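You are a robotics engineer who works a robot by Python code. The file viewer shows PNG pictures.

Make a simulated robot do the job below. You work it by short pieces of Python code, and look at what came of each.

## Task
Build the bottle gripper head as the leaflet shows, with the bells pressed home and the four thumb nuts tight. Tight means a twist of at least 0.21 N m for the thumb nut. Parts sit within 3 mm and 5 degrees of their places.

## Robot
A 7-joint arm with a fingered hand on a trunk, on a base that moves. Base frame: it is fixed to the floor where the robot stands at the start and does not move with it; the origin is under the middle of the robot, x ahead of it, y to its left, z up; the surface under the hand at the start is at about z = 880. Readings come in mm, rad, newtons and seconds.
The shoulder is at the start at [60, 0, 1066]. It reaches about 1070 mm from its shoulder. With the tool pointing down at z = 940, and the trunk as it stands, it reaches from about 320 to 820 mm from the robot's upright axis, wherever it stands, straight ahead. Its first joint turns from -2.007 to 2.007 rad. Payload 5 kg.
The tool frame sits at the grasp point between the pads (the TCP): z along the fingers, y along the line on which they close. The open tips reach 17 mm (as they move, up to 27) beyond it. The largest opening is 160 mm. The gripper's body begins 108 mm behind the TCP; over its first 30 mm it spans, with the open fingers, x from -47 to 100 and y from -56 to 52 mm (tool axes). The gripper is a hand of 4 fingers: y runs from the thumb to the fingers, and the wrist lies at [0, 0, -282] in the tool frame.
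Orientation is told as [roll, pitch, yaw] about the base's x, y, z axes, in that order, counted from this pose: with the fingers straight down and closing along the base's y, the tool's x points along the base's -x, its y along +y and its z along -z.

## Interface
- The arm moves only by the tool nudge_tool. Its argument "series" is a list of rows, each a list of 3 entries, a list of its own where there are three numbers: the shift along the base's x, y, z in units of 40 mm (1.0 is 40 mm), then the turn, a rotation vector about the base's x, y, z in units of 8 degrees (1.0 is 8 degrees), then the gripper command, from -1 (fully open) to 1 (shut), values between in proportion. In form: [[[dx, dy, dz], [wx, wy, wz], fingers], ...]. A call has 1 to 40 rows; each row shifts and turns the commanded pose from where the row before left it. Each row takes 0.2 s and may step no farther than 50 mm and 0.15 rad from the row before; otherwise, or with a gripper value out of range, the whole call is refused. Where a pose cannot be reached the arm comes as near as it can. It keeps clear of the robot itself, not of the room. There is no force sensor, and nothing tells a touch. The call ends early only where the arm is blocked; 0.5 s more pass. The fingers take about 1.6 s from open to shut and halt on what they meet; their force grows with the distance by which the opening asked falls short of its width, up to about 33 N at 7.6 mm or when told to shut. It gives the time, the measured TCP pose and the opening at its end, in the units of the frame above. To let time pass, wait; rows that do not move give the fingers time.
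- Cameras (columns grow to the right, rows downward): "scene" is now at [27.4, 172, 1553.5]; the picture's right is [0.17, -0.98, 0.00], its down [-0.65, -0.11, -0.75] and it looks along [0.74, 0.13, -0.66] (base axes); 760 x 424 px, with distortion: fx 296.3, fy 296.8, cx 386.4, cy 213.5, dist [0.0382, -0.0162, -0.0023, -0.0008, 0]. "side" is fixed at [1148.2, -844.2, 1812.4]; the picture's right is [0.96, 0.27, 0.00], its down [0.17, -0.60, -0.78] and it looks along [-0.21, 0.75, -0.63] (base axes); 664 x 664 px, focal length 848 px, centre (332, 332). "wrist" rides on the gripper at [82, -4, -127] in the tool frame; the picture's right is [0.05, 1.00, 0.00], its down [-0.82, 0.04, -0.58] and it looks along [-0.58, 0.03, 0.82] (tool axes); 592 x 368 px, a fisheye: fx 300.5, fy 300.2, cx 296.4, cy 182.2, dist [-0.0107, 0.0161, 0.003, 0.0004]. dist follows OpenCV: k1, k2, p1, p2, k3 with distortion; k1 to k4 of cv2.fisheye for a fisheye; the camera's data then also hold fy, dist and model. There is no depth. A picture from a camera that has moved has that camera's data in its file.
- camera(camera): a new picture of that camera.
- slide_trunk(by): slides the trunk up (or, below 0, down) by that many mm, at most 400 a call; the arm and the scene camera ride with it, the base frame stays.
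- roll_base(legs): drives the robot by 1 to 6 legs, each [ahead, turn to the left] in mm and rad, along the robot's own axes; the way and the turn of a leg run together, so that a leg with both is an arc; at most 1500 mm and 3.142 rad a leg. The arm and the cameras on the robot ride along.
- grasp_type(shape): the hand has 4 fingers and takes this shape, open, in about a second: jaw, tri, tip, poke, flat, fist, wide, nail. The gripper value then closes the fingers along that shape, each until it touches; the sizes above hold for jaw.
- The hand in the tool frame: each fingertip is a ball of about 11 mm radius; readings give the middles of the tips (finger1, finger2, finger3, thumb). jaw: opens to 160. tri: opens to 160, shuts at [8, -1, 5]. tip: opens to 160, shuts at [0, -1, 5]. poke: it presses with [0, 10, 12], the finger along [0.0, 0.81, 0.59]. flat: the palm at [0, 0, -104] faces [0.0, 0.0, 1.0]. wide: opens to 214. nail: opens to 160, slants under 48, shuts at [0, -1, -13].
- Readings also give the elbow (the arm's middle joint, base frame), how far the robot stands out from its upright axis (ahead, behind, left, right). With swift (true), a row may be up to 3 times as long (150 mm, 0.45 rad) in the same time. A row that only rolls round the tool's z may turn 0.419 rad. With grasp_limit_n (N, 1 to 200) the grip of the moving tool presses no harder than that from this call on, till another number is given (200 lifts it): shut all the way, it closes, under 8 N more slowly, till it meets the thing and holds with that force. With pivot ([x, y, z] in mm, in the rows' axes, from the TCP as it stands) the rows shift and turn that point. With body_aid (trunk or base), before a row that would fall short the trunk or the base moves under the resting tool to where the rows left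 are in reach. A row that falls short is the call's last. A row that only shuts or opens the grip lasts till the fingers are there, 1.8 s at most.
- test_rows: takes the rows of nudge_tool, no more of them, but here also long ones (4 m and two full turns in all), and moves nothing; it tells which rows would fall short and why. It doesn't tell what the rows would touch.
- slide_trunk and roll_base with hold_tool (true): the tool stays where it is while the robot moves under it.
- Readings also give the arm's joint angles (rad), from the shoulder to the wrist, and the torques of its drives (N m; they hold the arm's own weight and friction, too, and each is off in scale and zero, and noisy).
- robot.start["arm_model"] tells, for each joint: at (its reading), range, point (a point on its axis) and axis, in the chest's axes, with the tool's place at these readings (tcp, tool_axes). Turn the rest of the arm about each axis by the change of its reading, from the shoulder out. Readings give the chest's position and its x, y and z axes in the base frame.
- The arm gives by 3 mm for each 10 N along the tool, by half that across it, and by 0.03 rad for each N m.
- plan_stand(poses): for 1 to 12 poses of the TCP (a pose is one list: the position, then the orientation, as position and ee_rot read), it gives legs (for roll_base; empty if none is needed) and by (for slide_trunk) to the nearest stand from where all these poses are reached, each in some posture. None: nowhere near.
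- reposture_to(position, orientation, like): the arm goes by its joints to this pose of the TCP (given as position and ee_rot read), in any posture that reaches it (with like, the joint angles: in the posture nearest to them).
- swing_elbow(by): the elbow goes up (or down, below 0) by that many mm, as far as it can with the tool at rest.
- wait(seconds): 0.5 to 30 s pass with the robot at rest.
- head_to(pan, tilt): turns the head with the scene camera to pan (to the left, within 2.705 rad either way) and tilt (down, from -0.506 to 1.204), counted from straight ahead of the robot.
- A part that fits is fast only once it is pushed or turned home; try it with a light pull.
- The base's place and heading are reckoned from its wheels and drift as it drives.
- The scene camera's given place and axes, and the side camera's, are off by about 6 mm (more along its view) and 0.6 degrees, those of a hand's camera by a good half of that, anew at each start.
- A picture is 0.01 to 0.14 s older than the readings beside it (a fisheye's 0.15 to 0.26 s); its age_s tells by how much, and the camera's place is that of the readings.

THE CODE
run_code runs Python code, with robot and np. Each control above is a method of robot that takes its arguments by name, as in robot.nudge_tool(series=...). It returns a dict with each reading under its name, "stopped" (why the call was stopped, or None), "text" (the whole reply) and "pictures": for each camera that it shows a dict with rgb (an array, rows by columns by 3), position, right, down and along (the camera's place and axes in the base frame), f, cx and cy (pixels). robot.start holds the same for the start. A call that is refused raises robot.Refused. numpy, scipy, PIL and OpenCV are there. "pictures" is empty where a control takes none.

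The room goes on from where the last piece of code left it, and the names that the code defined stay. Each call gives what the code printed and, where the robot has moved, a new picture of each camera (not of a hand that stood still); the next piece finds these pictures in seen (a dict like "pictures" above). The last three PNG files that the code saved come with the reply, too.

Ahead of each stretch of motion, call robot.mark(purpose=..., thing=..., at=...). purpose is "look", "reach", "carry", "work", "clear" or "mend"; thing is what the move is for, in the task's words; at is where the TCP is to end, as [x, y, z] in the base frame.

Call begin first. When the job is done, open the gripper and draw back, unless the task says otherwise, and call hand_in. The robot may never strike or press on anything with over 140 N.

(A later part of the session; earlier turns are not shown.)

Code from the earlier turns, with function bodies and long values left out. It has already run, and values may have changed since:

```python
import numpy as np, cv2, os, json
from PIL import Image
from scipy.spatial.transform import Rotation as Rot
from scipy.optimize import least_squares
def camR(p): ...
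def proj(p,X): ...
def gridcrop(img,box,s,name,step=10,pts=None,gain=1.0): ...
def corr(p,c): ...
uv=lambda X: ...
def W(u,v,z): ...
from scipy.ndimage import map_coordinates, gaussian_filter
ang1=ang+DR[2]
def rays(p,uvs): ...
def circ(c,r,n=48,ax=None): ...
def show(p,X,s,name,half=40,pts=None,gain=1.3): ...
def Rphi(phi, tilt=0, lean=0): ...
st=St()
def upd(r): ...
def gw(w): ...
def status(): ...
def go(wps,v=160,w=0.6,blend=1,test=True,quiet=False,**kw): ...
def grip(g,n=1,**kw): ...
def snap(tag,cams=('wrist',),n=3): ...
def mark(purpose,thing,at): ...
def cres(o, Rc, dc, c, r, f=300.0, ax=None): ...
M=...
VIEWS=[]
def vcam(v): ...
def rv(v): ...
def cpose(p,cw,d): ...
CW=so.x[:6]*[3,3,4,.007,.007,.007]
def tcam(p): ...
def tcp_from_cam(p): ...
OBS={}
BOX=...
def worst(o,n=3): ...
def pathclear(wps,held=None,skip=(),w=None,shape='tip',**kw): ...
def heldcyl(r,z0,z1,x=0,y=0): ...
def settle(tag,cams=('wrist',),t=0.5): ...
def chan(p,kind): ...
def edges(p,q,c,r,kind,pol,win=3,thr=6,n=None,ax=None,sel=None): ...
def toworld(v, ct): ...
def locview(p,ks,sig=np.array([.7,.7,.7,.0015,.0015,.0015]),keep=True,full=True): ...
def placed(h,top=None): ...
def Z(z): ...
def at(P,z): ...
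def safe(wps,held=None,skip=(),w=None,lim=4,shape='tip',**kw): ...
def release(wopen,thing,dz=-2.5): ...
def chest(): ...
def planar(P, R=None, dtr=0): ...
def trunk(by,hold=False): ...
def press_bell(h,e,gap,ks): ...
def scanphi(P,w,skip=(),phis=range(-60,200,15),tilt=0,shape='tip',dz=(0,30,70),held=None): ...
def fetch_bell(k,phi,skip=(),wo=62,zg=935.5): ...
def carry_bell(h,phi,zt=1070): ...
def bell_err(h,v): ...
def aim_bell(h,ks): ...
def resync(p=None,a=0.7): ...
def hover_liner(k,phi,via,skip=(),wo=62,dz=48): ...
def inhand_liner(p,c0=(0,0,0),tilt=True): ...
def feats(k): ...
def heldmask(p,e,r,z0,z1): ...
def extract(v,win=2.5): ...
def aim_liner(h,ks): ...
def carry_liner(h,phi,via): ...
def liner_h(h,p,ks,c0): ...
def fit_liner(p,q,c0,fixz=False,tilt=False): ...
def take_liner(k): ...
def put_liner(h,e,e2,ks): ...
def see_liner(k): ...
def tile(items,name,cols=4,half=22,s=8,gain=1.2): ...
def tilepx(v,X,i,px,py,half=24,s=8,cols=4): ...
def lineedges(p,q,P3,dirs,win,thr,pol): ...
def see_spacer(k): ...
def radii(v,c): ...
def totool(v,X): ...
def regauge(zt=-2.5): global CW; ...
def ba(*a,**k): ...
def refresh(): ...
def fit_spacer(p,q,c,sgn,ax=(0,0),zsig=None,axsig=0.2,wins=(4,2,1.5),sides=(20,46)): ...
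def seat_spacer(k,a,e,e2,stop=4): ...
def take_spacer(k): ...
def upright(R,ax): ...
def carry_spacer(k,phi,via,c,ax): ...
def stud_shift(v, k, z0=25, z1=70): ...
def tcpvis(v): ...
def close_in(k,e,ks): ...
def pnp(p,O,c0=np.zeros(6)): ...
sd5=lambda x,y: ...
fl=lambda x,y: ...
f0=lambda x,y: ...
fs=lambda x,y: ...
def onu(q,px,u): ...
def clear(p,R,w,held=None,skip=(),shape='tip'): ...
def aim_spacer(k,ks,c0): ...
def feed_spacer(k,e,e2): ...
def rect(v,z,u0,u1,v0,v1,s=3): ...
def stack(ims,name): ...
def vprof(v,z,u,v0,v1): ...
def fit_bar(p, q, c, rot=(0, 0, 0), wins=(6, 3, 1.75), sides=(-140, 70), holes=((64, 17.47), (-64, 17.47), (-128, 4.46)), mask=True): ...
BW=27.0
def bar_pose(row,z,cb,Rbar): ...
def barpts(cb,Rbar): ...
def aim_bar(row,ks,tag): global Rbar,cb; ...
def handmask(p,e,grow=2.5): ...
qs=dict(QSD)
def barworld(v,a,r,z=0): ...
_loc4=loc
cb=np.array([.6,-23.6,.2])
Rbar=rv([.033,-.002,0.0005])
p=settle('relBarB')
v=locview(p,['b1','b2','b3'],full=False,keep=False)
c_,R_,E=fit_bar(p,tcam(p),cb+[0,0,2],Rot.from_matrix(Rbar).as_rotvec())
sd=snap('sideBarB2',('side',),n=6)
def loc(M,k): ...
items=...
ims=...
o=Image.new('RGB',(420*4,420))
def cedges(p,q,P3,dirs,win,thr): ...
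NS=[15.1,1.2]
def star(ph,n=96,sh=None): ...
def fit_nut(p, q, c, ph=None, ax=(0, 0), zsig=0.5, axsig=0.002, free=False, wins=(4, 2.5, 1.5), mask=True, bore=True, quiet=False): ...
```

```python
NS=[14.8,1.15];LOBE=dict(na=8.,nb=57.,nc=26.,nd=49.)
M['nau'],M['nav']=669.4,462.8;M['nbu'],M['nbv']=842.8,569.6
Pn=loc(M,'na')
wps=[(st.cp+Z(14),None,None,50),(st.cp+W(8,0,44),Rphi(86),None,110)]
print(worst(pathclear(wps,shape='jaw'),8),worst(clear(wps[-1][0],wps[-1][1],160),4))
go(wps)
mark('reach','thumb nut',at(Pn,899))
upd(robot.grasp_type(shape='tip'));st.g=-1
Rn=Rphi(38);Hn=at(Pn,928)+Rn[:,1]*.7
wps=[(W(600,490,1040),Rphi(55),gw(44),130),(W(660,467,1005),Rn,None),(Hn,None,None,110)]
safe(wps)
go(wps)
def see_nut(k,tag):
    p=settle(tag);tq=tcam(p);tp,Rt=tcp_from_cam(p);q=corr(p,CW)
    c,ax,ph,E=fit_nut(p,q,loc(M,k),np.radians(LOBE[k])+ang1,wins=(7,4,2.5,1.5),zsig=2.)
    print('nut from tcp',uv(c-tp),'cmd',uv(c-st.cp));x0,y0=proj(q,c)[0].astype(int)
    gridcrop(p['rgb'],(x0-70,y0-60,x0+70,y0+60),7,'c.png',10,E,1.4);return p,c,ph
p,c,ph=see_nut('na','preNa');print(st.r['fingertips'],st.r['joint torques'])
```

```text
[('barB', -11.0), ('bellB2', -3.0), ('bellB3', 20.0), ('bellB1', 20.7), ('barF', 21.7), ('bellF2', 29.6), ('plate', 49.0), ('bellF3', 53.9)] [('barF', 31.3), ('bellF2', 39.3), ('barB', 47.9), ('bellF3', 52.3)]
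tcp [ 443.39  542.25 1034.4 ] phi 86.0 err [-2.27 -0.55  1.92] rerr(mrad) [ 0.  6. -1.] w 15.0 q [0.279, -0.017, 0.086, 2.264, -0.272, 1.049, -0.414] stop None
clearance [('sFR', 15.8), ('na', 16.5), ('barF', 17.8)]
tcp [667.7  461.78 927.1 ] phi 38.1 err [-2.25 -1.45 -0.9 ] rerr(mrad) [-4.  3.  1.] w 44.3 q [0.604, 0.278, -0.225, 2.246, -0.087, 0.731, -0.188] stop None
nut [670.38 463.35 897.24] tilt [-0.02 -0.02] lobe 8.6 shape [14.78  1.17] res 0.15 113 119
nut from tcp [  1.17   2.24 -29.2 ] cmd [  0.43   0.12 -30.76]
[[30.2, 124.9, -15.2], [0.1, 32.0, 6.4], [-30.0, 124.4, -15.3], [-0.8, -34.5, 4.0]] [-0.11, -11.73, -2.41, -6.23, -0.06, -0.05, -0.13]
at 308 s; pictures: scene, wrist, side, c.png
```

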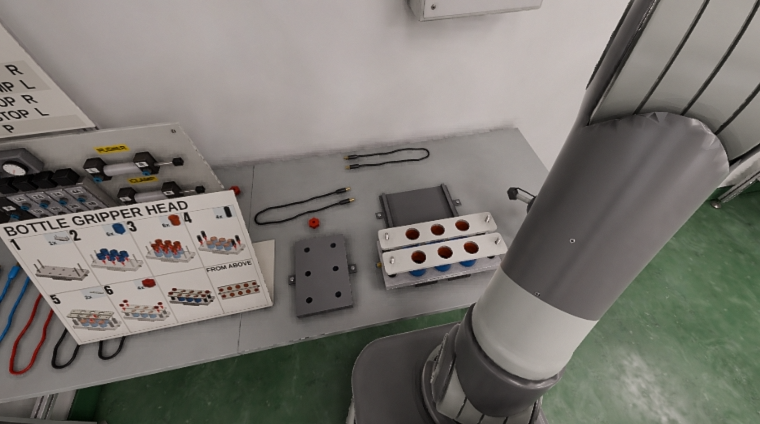

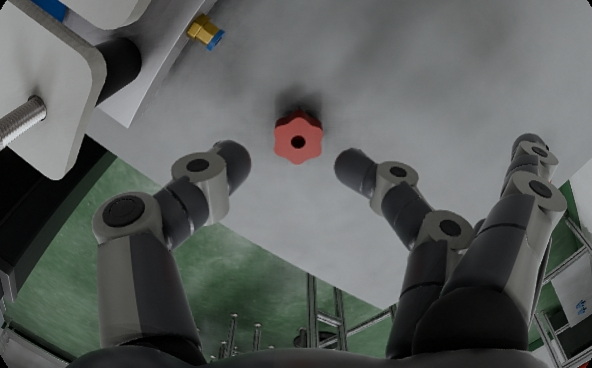

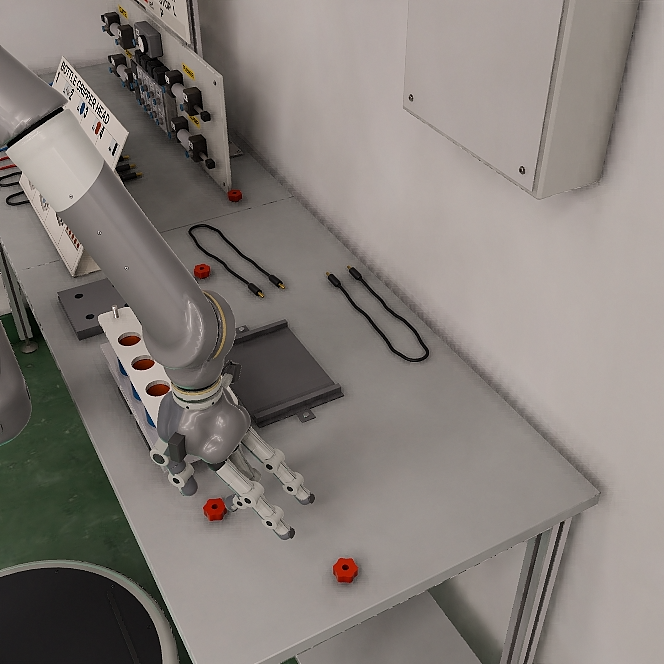

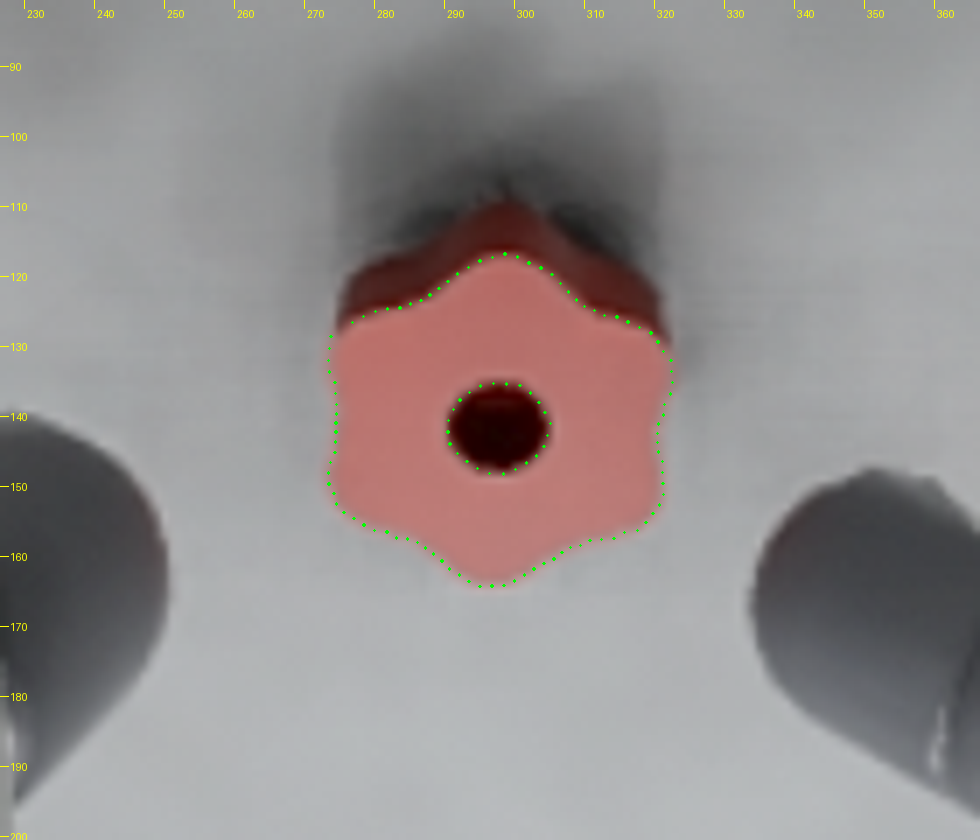

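```python
def take_nut(k,p,c,R=None,lim=18,dz=.8):
    global cn,axn,phn
    tr=tcp_from_cam(p)[0]-st.cp;R=st.cR if R is None else R
    G=c+R[:,1]*.7+Z(dz)-.3*tr
    go([(G+Z(14),R,gw(38),30),(G,None,None,30)],quiet=True)
    grip(1,grasp_limit_n=lim);OBS.pop(k,None)
def held_nut(tag,c0=(0,-.7,.8),ph=None,name='c.png'):
    global cn,axn,phn
    p=settle(tag);cn,axn,phn,E=fit_nut(p,tcam(p),np.array(c0,float),ph,zsig=1.5,axsig=.3)
    gridcrop(p['rgb'],(225,100,365,220),7,name,10,E,1.4);return p
take_nut('na',p,c)
mark('carry','thumb nut',at(loc(M,'sFR'),1022))
go([(st.cp+Z(6),None,None,20),(st.cp+Z(40),None,None,80)],quiet=True)
p=held_nut('gripNa');status();print(st.r['fingertips'],st.r['joint torques'])
sd=snap('sideNa',('side',),n=6);show(dict(qs,rgb=sd['rgb']),st.p,12,'b.png',half=35)
```

```text
tcp [670.34 463.41 899.6 ] phi 38.1 err [-0.81 -1.01  1.09] rerr(mrad) [-4.  3.  1.] w 26.8 q [0.618, 0.346, -0.209, 2.251, -0.033, 0.648, -0.192] stop None
tips [[30.2, 124.9, -15.2], [0.2, 25.4, 6.8], [-30.0, 124.4, -15.3], [0.4, -26.7, 4.4]]
nut [0.61 0.48 0.24] tilt [ 0.49 -1.24] lobe 58.3 shape [14.78  1.19] res 0.15 95 97
tcp [670.13 463.33 939.2 ] phi 38.1 err [-1.02 -1.08  0.69] rerr(mrad) [-3.  2.  1.] w 27.0 q [0.595, 0.258, -0.232, 2.232, -0.105, 0.768, -0.188] stop None
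[[29.8, 95.1, 3.6], [-0.6, 24.1, 5.2], [-29.9, 105.6, 0.8], [0.4, -26.7, 4.4]] [-0.14, -11.92, -1.85, -7.36, 0.04, -0.12, -0.09]
at 312 s; pictures: scene, wrist, side, c.png, b.png
```

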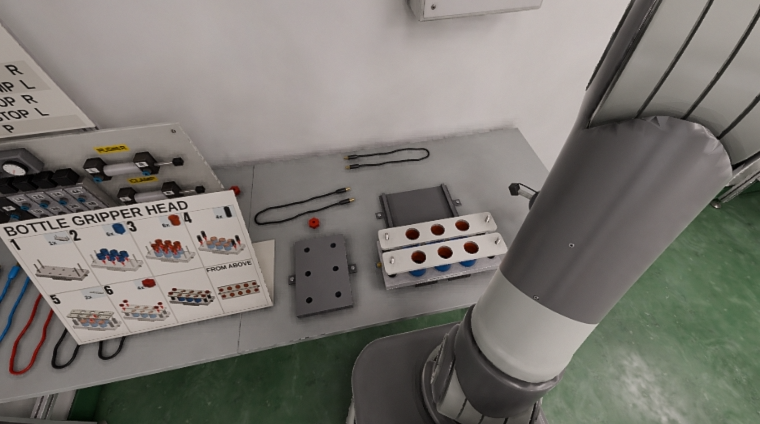

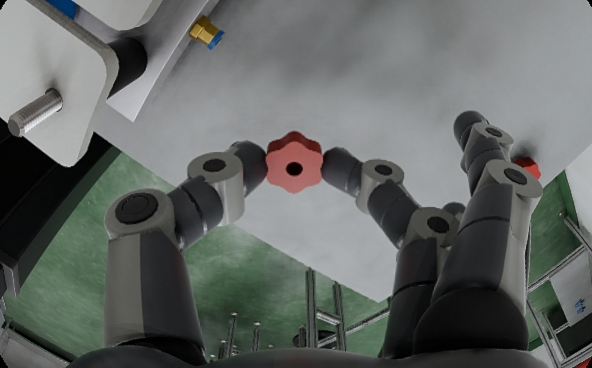

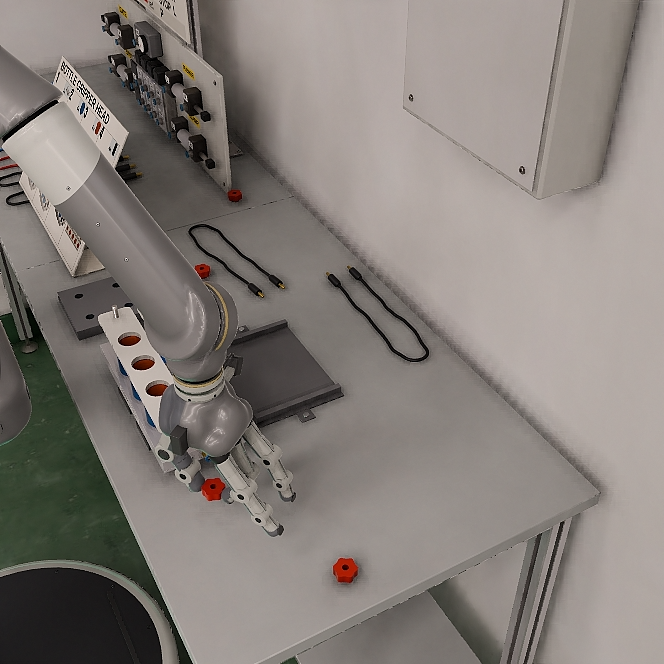

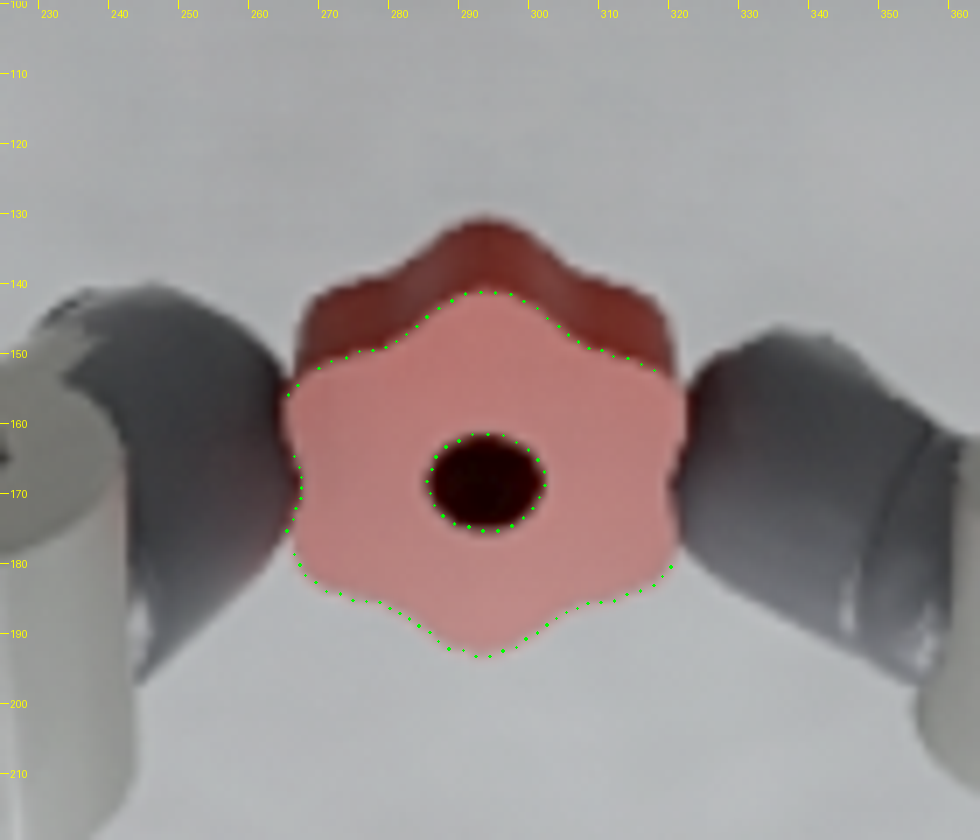

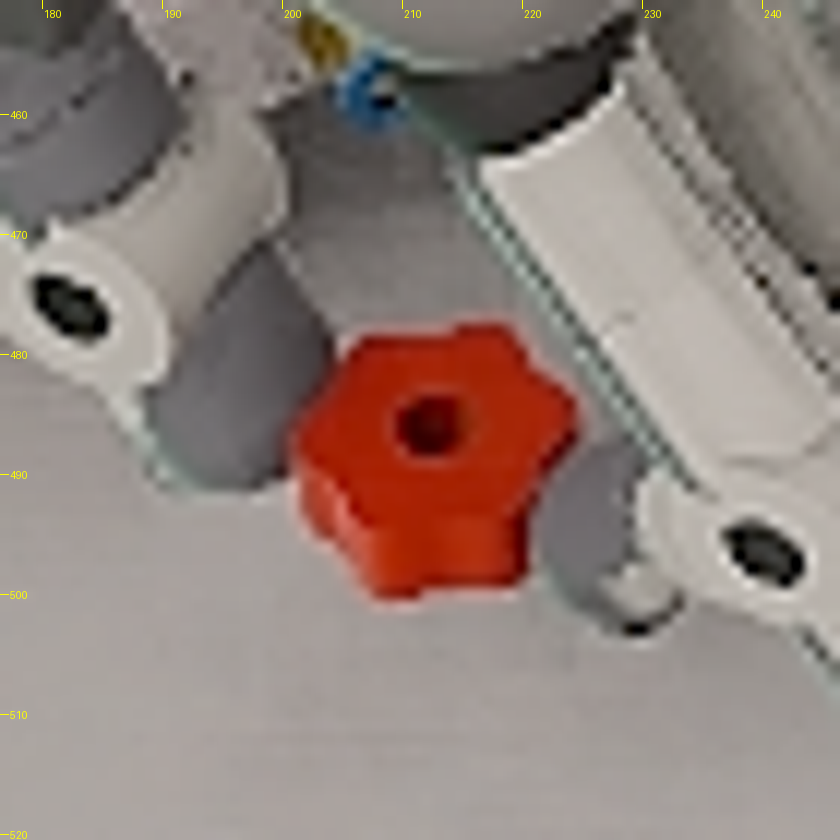

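```python
HN=18.3;NUTS={}
def occl(p,q,e):
    ok=handmask(p,e,2.)
    if 'held' in p and len(e): ok&=heldmask(p,e,*p['held'])
    if len(e):
        d=rays(p,e)@camR(q).T;o=q['position']
        for k in('sFL','sFR','sBL','sBR'):
            T=loc(M,k);r,zt=(18,NUTS[k]) if k in NUTS else(5,T[2])
            for z in np.linspace(987,zt,7):
                X=o+d*((z-o[2])/d[:,2])[:,None];ok&=np.hypot(*(X-T)[:,:2].T)>r
    return ok
BL=146.5
def locbars(p,name='a.png',sig=np.array([.9,.9,.9,.002,.002,.002])):
    # camera pose from the two seated bars: big holes and long edges
    v=dict(p=p,d=np.zeros(6),ks=[])
    for wn in(4,2.5,1.75):
        q=vcam(v);E=[];px=[]
        for b in'ab':
            C=loc(M,b+'2');ex=(loc(M,b+'3')-C)/64;ey=np.cross([0,0,1.],ex)
            for j in'123':
                c=loc(M,b+j)
                if (c-q['position'])@q['along']<40: continue
                e=edges(p,q,c,17.47,'Y',1,wn,10);e=e[occl(p,q,e)]
                if len(e)>5: E.append(('h',c,None,rays(p,e)));px.append(e)
            for s in(-1,1):
                P=C+np.arange(-138,139,4.)[:,None]*ex+s*BW*ey;pp=proj(q,P);k=((P-q['position'])@q['along']>40)&(pp[:,0]>8)&(pp[:,0]<584)&(pp[:,1]>8)&(pp[:,1]<340)
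                if k.sum()<4: continue
                e=lineedges(p,q,P[k],s*ey,min(wn,2.5),10,-1);e=e[occl(p,q,e)]
                if len(e)>3: E.append(('l',C+s*BW*ey,ex,rays(p,e)));px.append(e)
        def f(d):
            o,Rc=cpose(p,CW,d);out=[]
            for kd,c,ex,dc in E:
                if kd=='h': out.append(cres(o,Rc,dc,c,17.47)/.3*.6)
                else: n=np.cross(c-o,ex);n/=np.linalg.norm(n);out.append((dc@Rc.T@n)*300/.3*.35)
            r=np.concatenate(out);r=np.sign(r)*np.sqrt(np.log1p((r/max(1,wn/2))**2))*max(1,wn/2);return np.r_[r,d/sig]
        so=least_squares(f,v['d'],x_scale=sig);v['d']=so.x
    print('loc',p['tag'],v['d'][:3],v['d'][3:]*1000,'res %.2f'%np.median(np.abs(so.fun)),[(e[0],len(e[3])) for e in E])
    q=vcam(v);v['px']=np.vstack(px)
    if name: gridcrop(p['rgb'],(0,0,592,368),2,name,20,np.vstack([v['px']]+[proj(q,circ(loc(M,k),3.2,8)) for k in('sFL','sFR','sBL','sBR')]),1.2)
    return v
def aim_nut(k,tag):
    p=held_nut(tag,cn,phn);p['held']=(17.5,cn[2]-1,cn[2]+13);v=locbars(p)
    a=np.r_[axn,1];a/=np.linalg.norm(a);top=toworld(v,cn);bot=toworld(v,cn+HN*a);T=loc(M,k);st.tr=tcpvis(v)-st.cp
    print('stud - nut bottom',uv(T-bot),'top',uv(T-top)[:2],'nut top over bar %.2f'%(top[2]-M['pz']-59.9),'tracking',uv(st.tr),'j7',st.r['joint angles'][6],'t7',st.r['joint torques'][6])
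    return v,T-bot
def nut_pose(k,phi,z):
    R=Rphi(phi);return at(loc(M,k)-R@np.r_[cn[:2]+axn*HN*.5,0],z),R
Hs,Rs_=nut_pose('sFR',185,1031)
wps=[(W(668,462,1000),Rphi(45),None),(W(650,460,1042),Rphi(85),None),(W(590,456,1042),Rphi(150),None),(at(Hs,1038),Rs_,None),(Hs,None,None,40)]
safe(wps,held=heldcyl(16,0,18),w=27,lim=3)
go(wps,w=.72)
v,e=aim_nut('sFR','hoverNFR')
```

```text
clearance [('sFR', 7.6), ('sBR', 21.2), ('barF', 25.3)]
tcp [ 564.67  455.37 1032.  ] phi -174.8 err [-0.07 -0.26  1.  ] rerr(mrad) [-1. -0.  4.] w 28.2 q [0.442, -0.101, -0.159, 2.358, -0.297, 1.031, -2.524] stop None
nut [0.32 0.5  0.74] tilt [ 0.41 -1.34] lobe 57.4 shape [14.78  1.18] res 0.14 89 89
loc hoverNFR [ 0.23 -0.45  0.43] [-1.69  0.86 -1.01] res 0.26 [('h', 24), ('l', 6), ('l', 24), ('h', 11), ('h', 23), ('h', 50), ('l', 16)]
stud - nut bottom [-0.16  0.38 -3.24] top [0.28 0.32] nut top over bar 43.63 tracking [-0.03 -0.66 -0.78] j7 -2.524 t7 -0.09
at 317 s; pictures: scene, wrist, side, c.png, a.png
```

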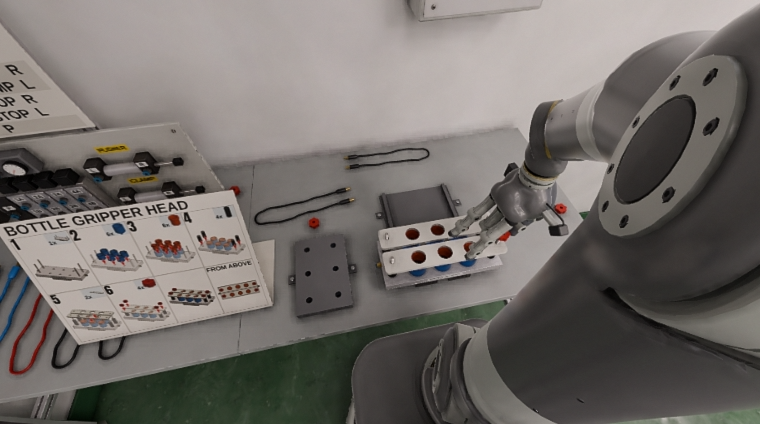

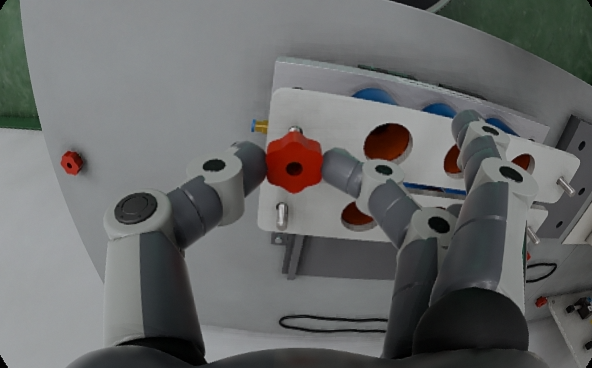

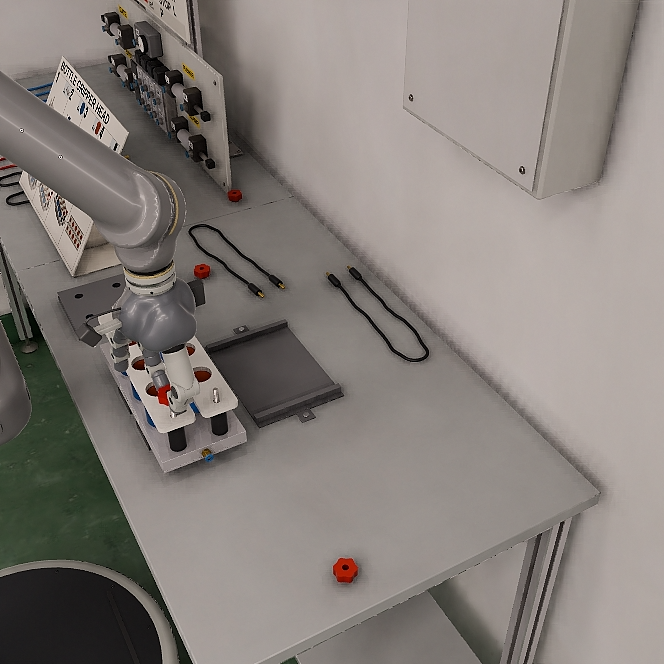

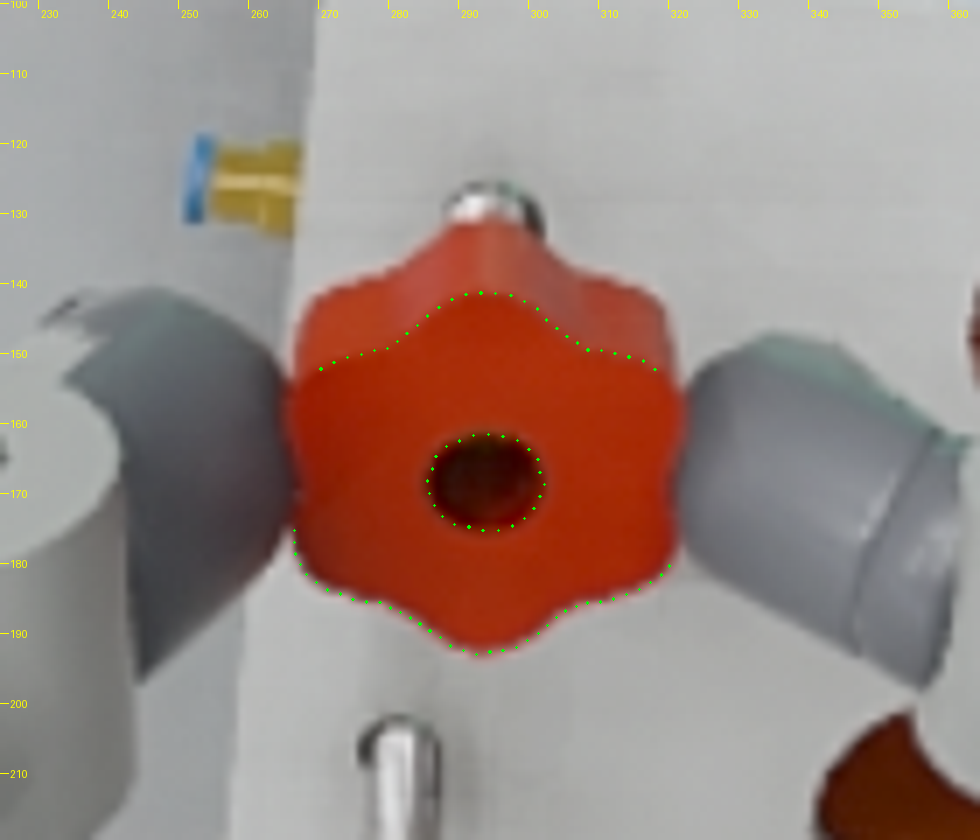

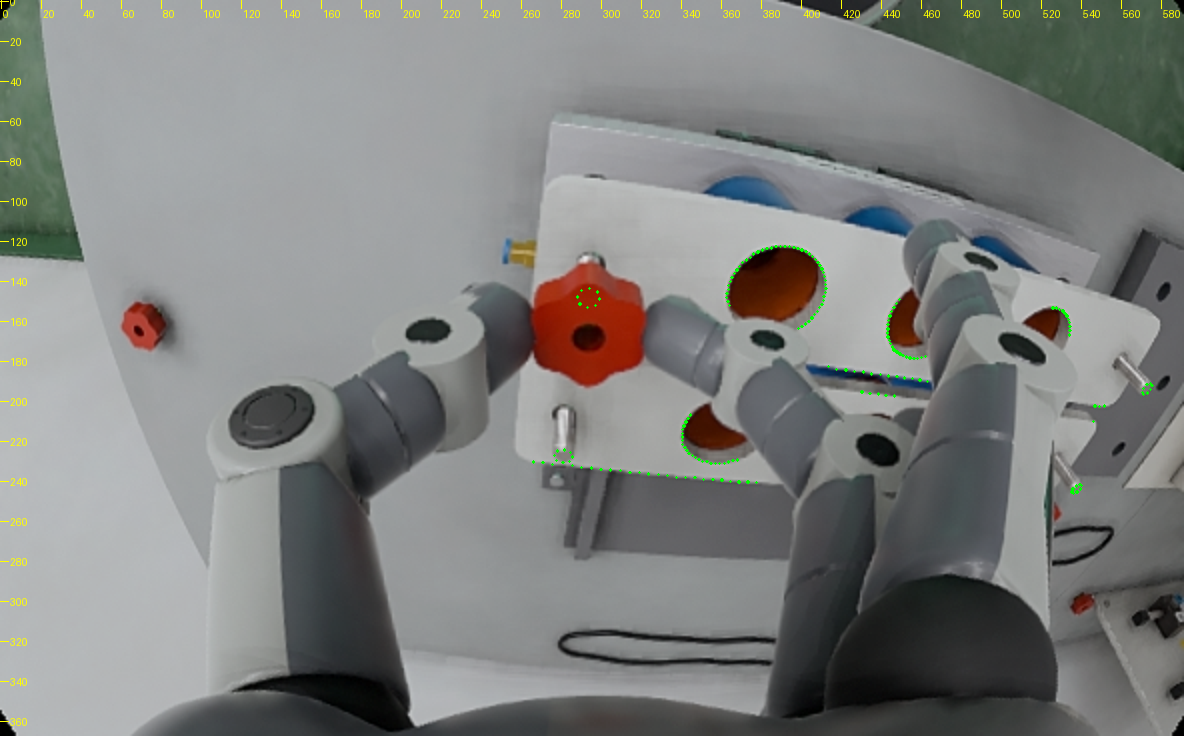

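```python
go([(st.cp+W(0,0,-7.5),None,None,10)])
v,e=aim_nut('sFR','feedNFR');print(st.r['joint torques'],st.r['fingertips'])
```

```text
tcp [ 563.83  455.06 1023.2 ] phi -174.9 err [-0.91 -0.56 -0.3 ] rerr(mrad) [ 0. -1.  2.] w 28.6 q [0.44, -0.091, -0.161, 2.37, -0.288, 1.004, -2.515] stop None
nut [0.67 0.4  0.52] tilt [-3.26 -1.64] lobe 57.3 shape [14.78  1.17] res 0.16 85 89
loc feedNFR [-1.08 -0.18  0.35] [-1.66  1.56 -1.08] res 0.27 [('h', 28), ('l', 6), ('l', 24), ('h', 14), ('h', 22), ('h', 47), ('l', 16)]
stud - nut bottom [ 0.13 -0.39  3.82] top [0.56 0.74] nut top over bar 36.54 tracking [-0.44 -0.75 -0.59] j7 -2.517 t7 -0.03
[0.16, -7.4, -1.47, -7.99, 0.05, 0.07, -0.03] [[30.0, 93.1, 5.2], [0.2, 22.3, 7.1], [-30.2, 107.9, -1.2], [0.1, -25.5, 4.3]]
at 319 s; pictures: scene, wrist, side, c.png, a.png
```

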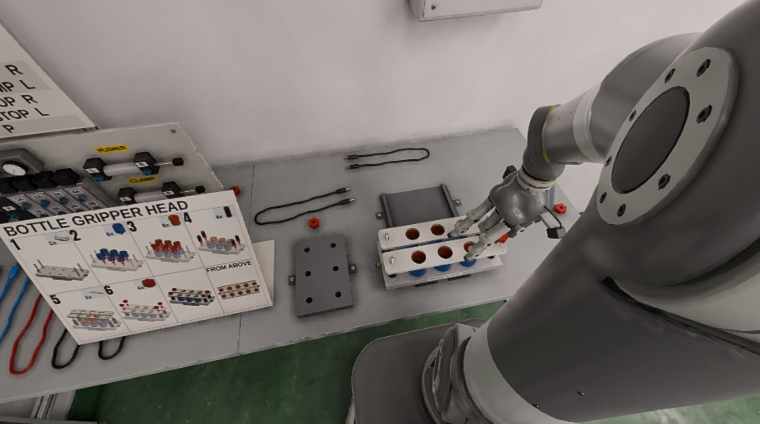

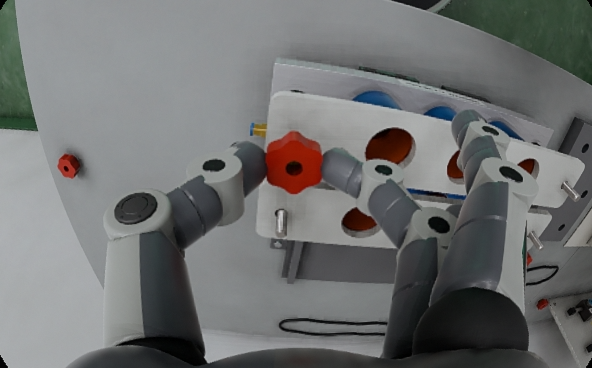

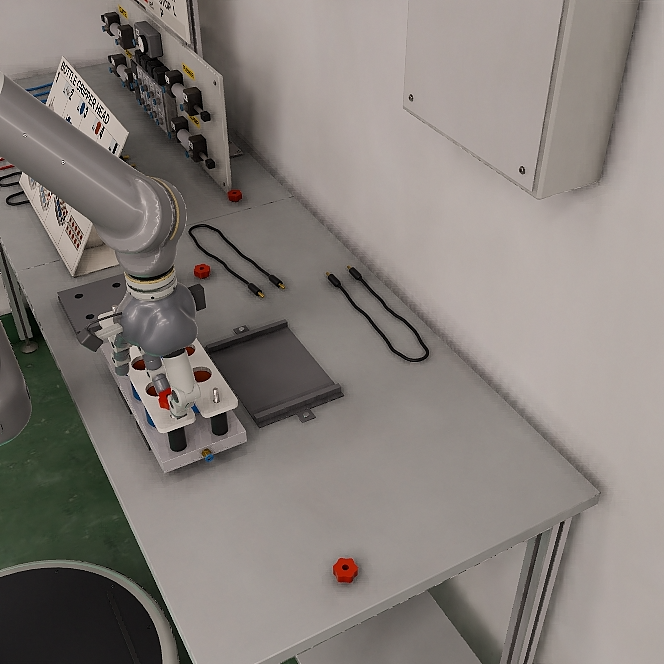

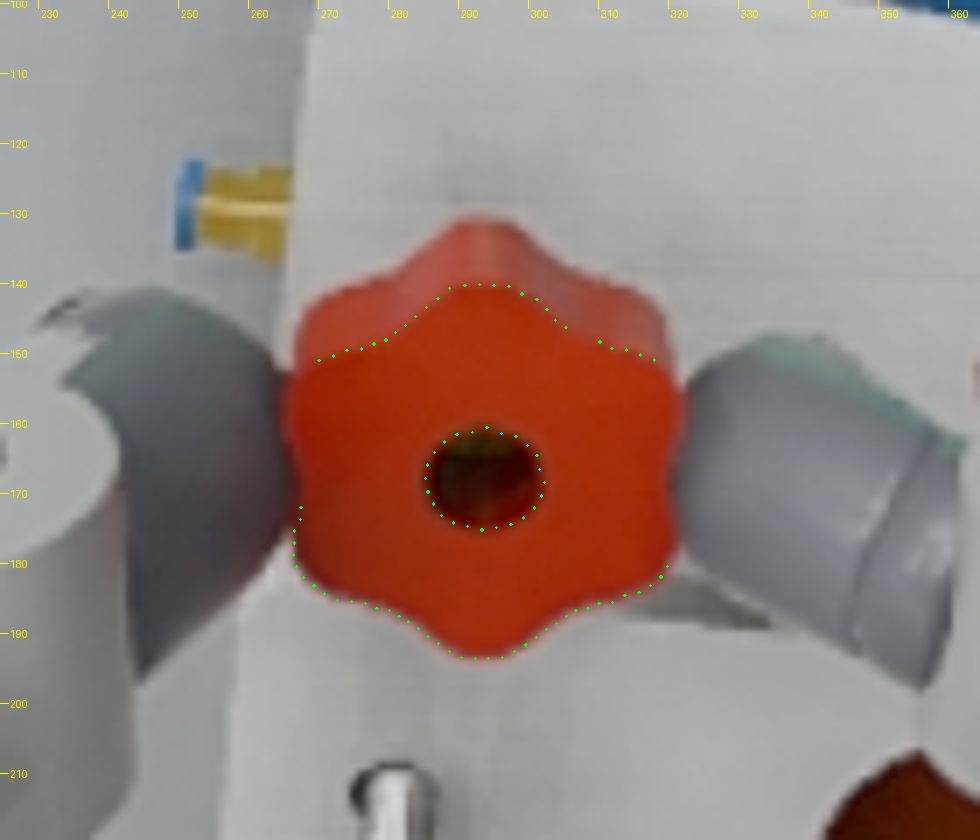

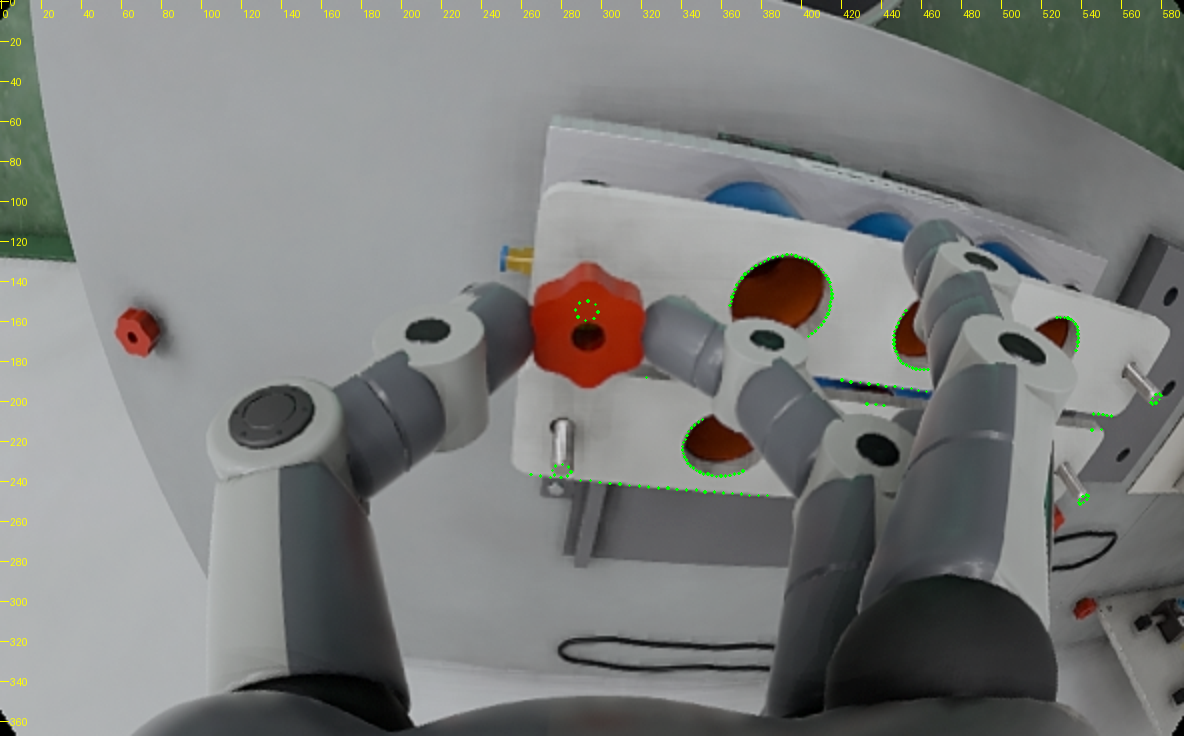

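```python
go([(st.cp+W(.4,.6,-4.5),None,None,10)])
v,e=aim_nut('sFR','feedNFR2');print(st.r['joint torques'],st.r['fingertips'])
```

```text
tcp [ 563.93  453.86 1019.3 ] phi -174.9 err [-1.21 -2.36  0.3 ] rerr(mrad) [0. 0. 2.] w 28.6 q [0.44, -0.082, -0.161, 2.375, -0.281, 0.99, -2.513] stop None
nut [0.24 0.37 1.11] tilt [-3.4  -1.73] lobe 57.1 shape [14.77  1.18] res 0.19 81 86
loc feedNFR2 [ 0.34 -0.49  0.75] [-1.26  1.84 -0.49] res 0.28 [('h', 29), ('l', 8), ('l', 23), ('h', 15), ('h', 20), ('h', 45), ('l', 13)]
stud - nut bottom [-0.02 -1.19  8.12] top [ 0.43 -0.01] nut top over bar 32.24 tracking [-0.7  -1.03  0.2 ] j7 -2.513 t7 -0.06
[-0.22, -7.39, -1.18, -7.54, 0.02, 0.12, -0.06] [[30.0, 93.1, 5.2], [0.2, 22.3, 7.1], [-30.2, 107.9, -1.2], [0.1, -25.5, 4.3]]
at 321 s; pictures: scene, wrist, side, c.png, a.png
```

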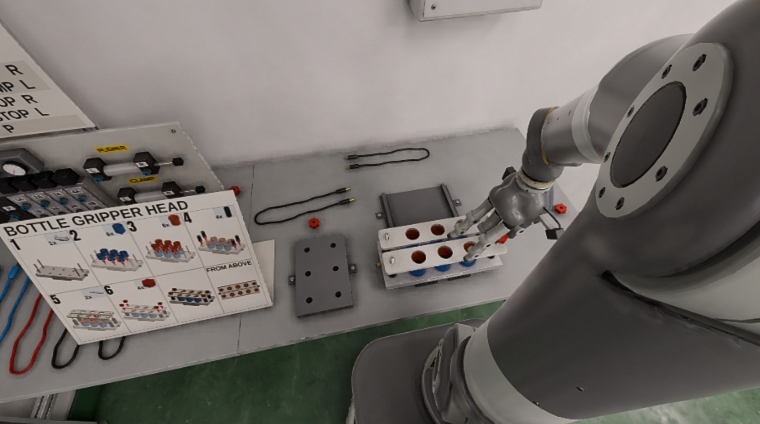

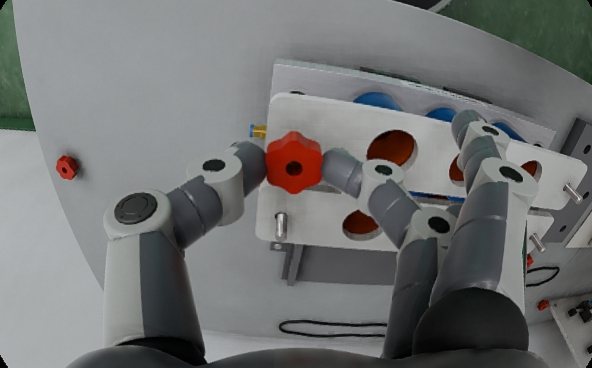

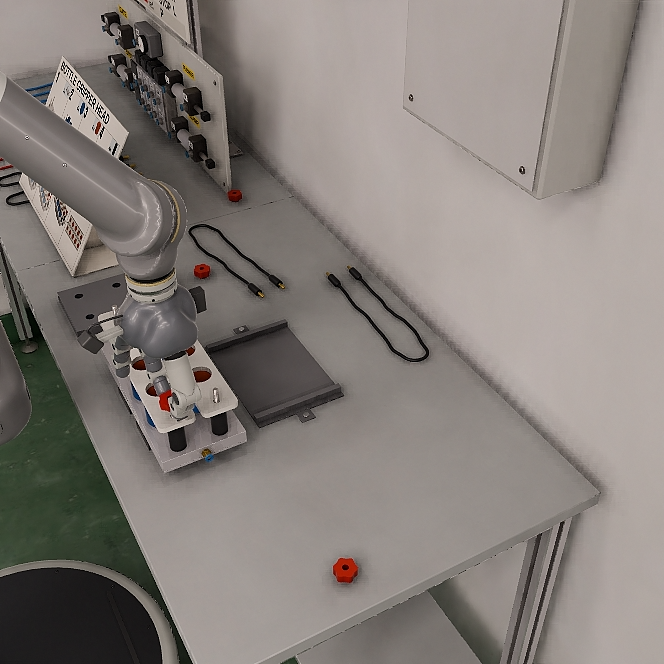

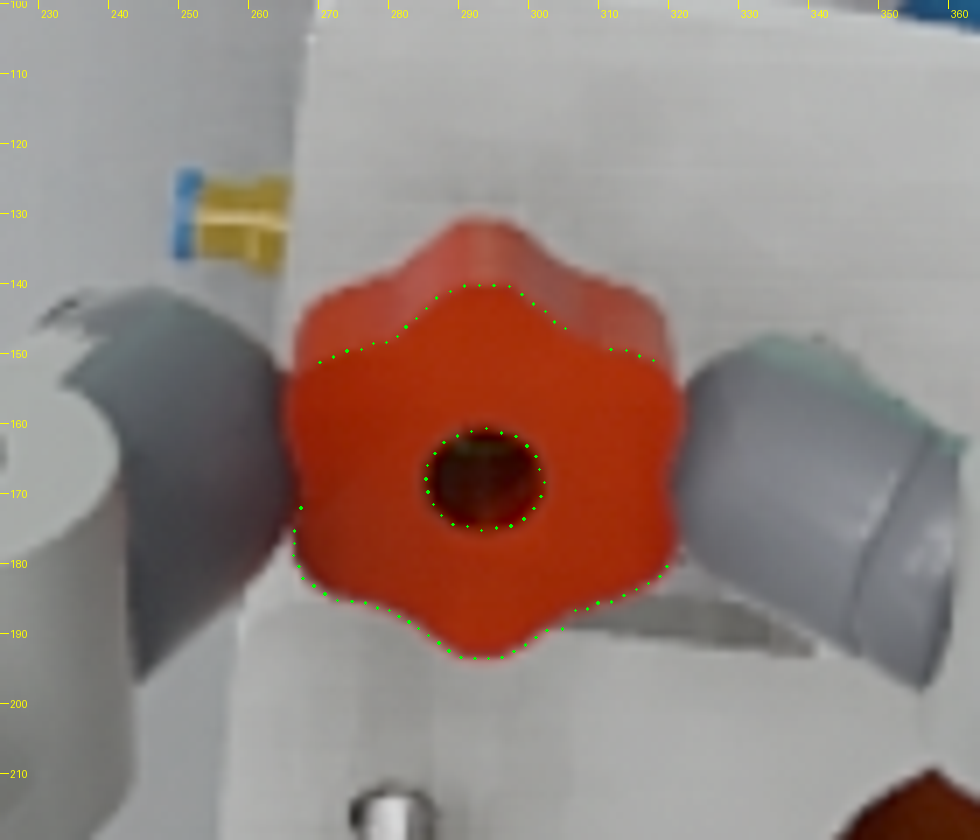

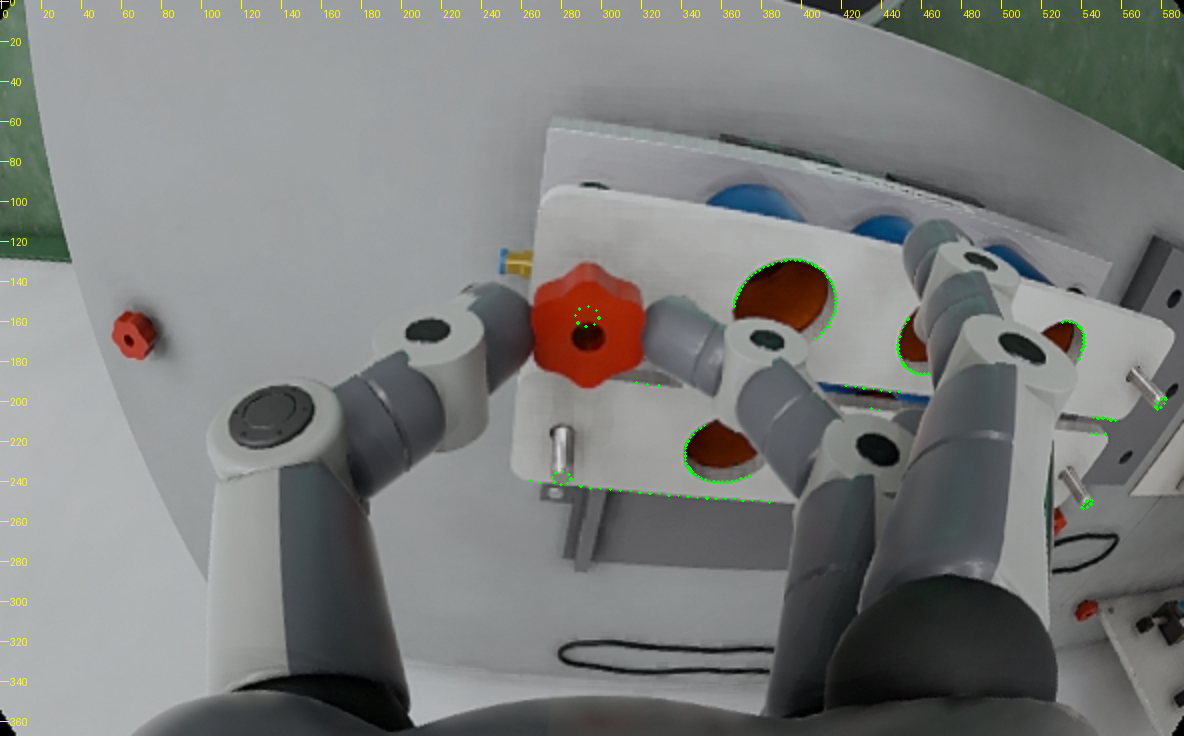

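```python
go([(st.cp+W(.1,-.2,-5),None,None,10)])
v,e=aim_nut('sFR','feedNFR3');print(st.r['joint torques'],st.r['fingertips'])
```

```text
tcp [ 564.8   455.79 1014.4 ] phi -174.9 err [-0.44 -0.23  0.4 ] rerr(mrad) [0. 0. 2.] w 28.6 q [0.44, -0.07, -0.162, 2.379, -0.274, 0.97, -2.51] stop None
nut [0.1  0.42 1.18] tilt [-2.21 -1.14] lobe 57.0 shape [14.77  1.21] res 0.19 86 90
loc feedNFR3 [-0.93  0.07  1.17] [-1.96  0.9  -0.16] res 0.30 [('h', 31), ('l', 12), ('l', 23), ('h', 16), ('h', 18), ('h', 46), ('l', 12)]
stud - nut bottom [-0.04 -1.7  13.33] top [ 0.25 -0.92] nut top over bar 27.05 tracking [-0.56 -0.06  0.07] j7 -2.51 t7 -0.11
[-0.32, -7.36, -1.55, -7.92, 0.0, 0.06, -0.11] [[30.0, 93.1, 5.2], [0.2, 22.3, 7.1], [-30.2, 107.9, -1.2], [0.1, -25.5, 4.3]]
at 322 s; pictures: scene, wrist, side, c.png, a.png
```

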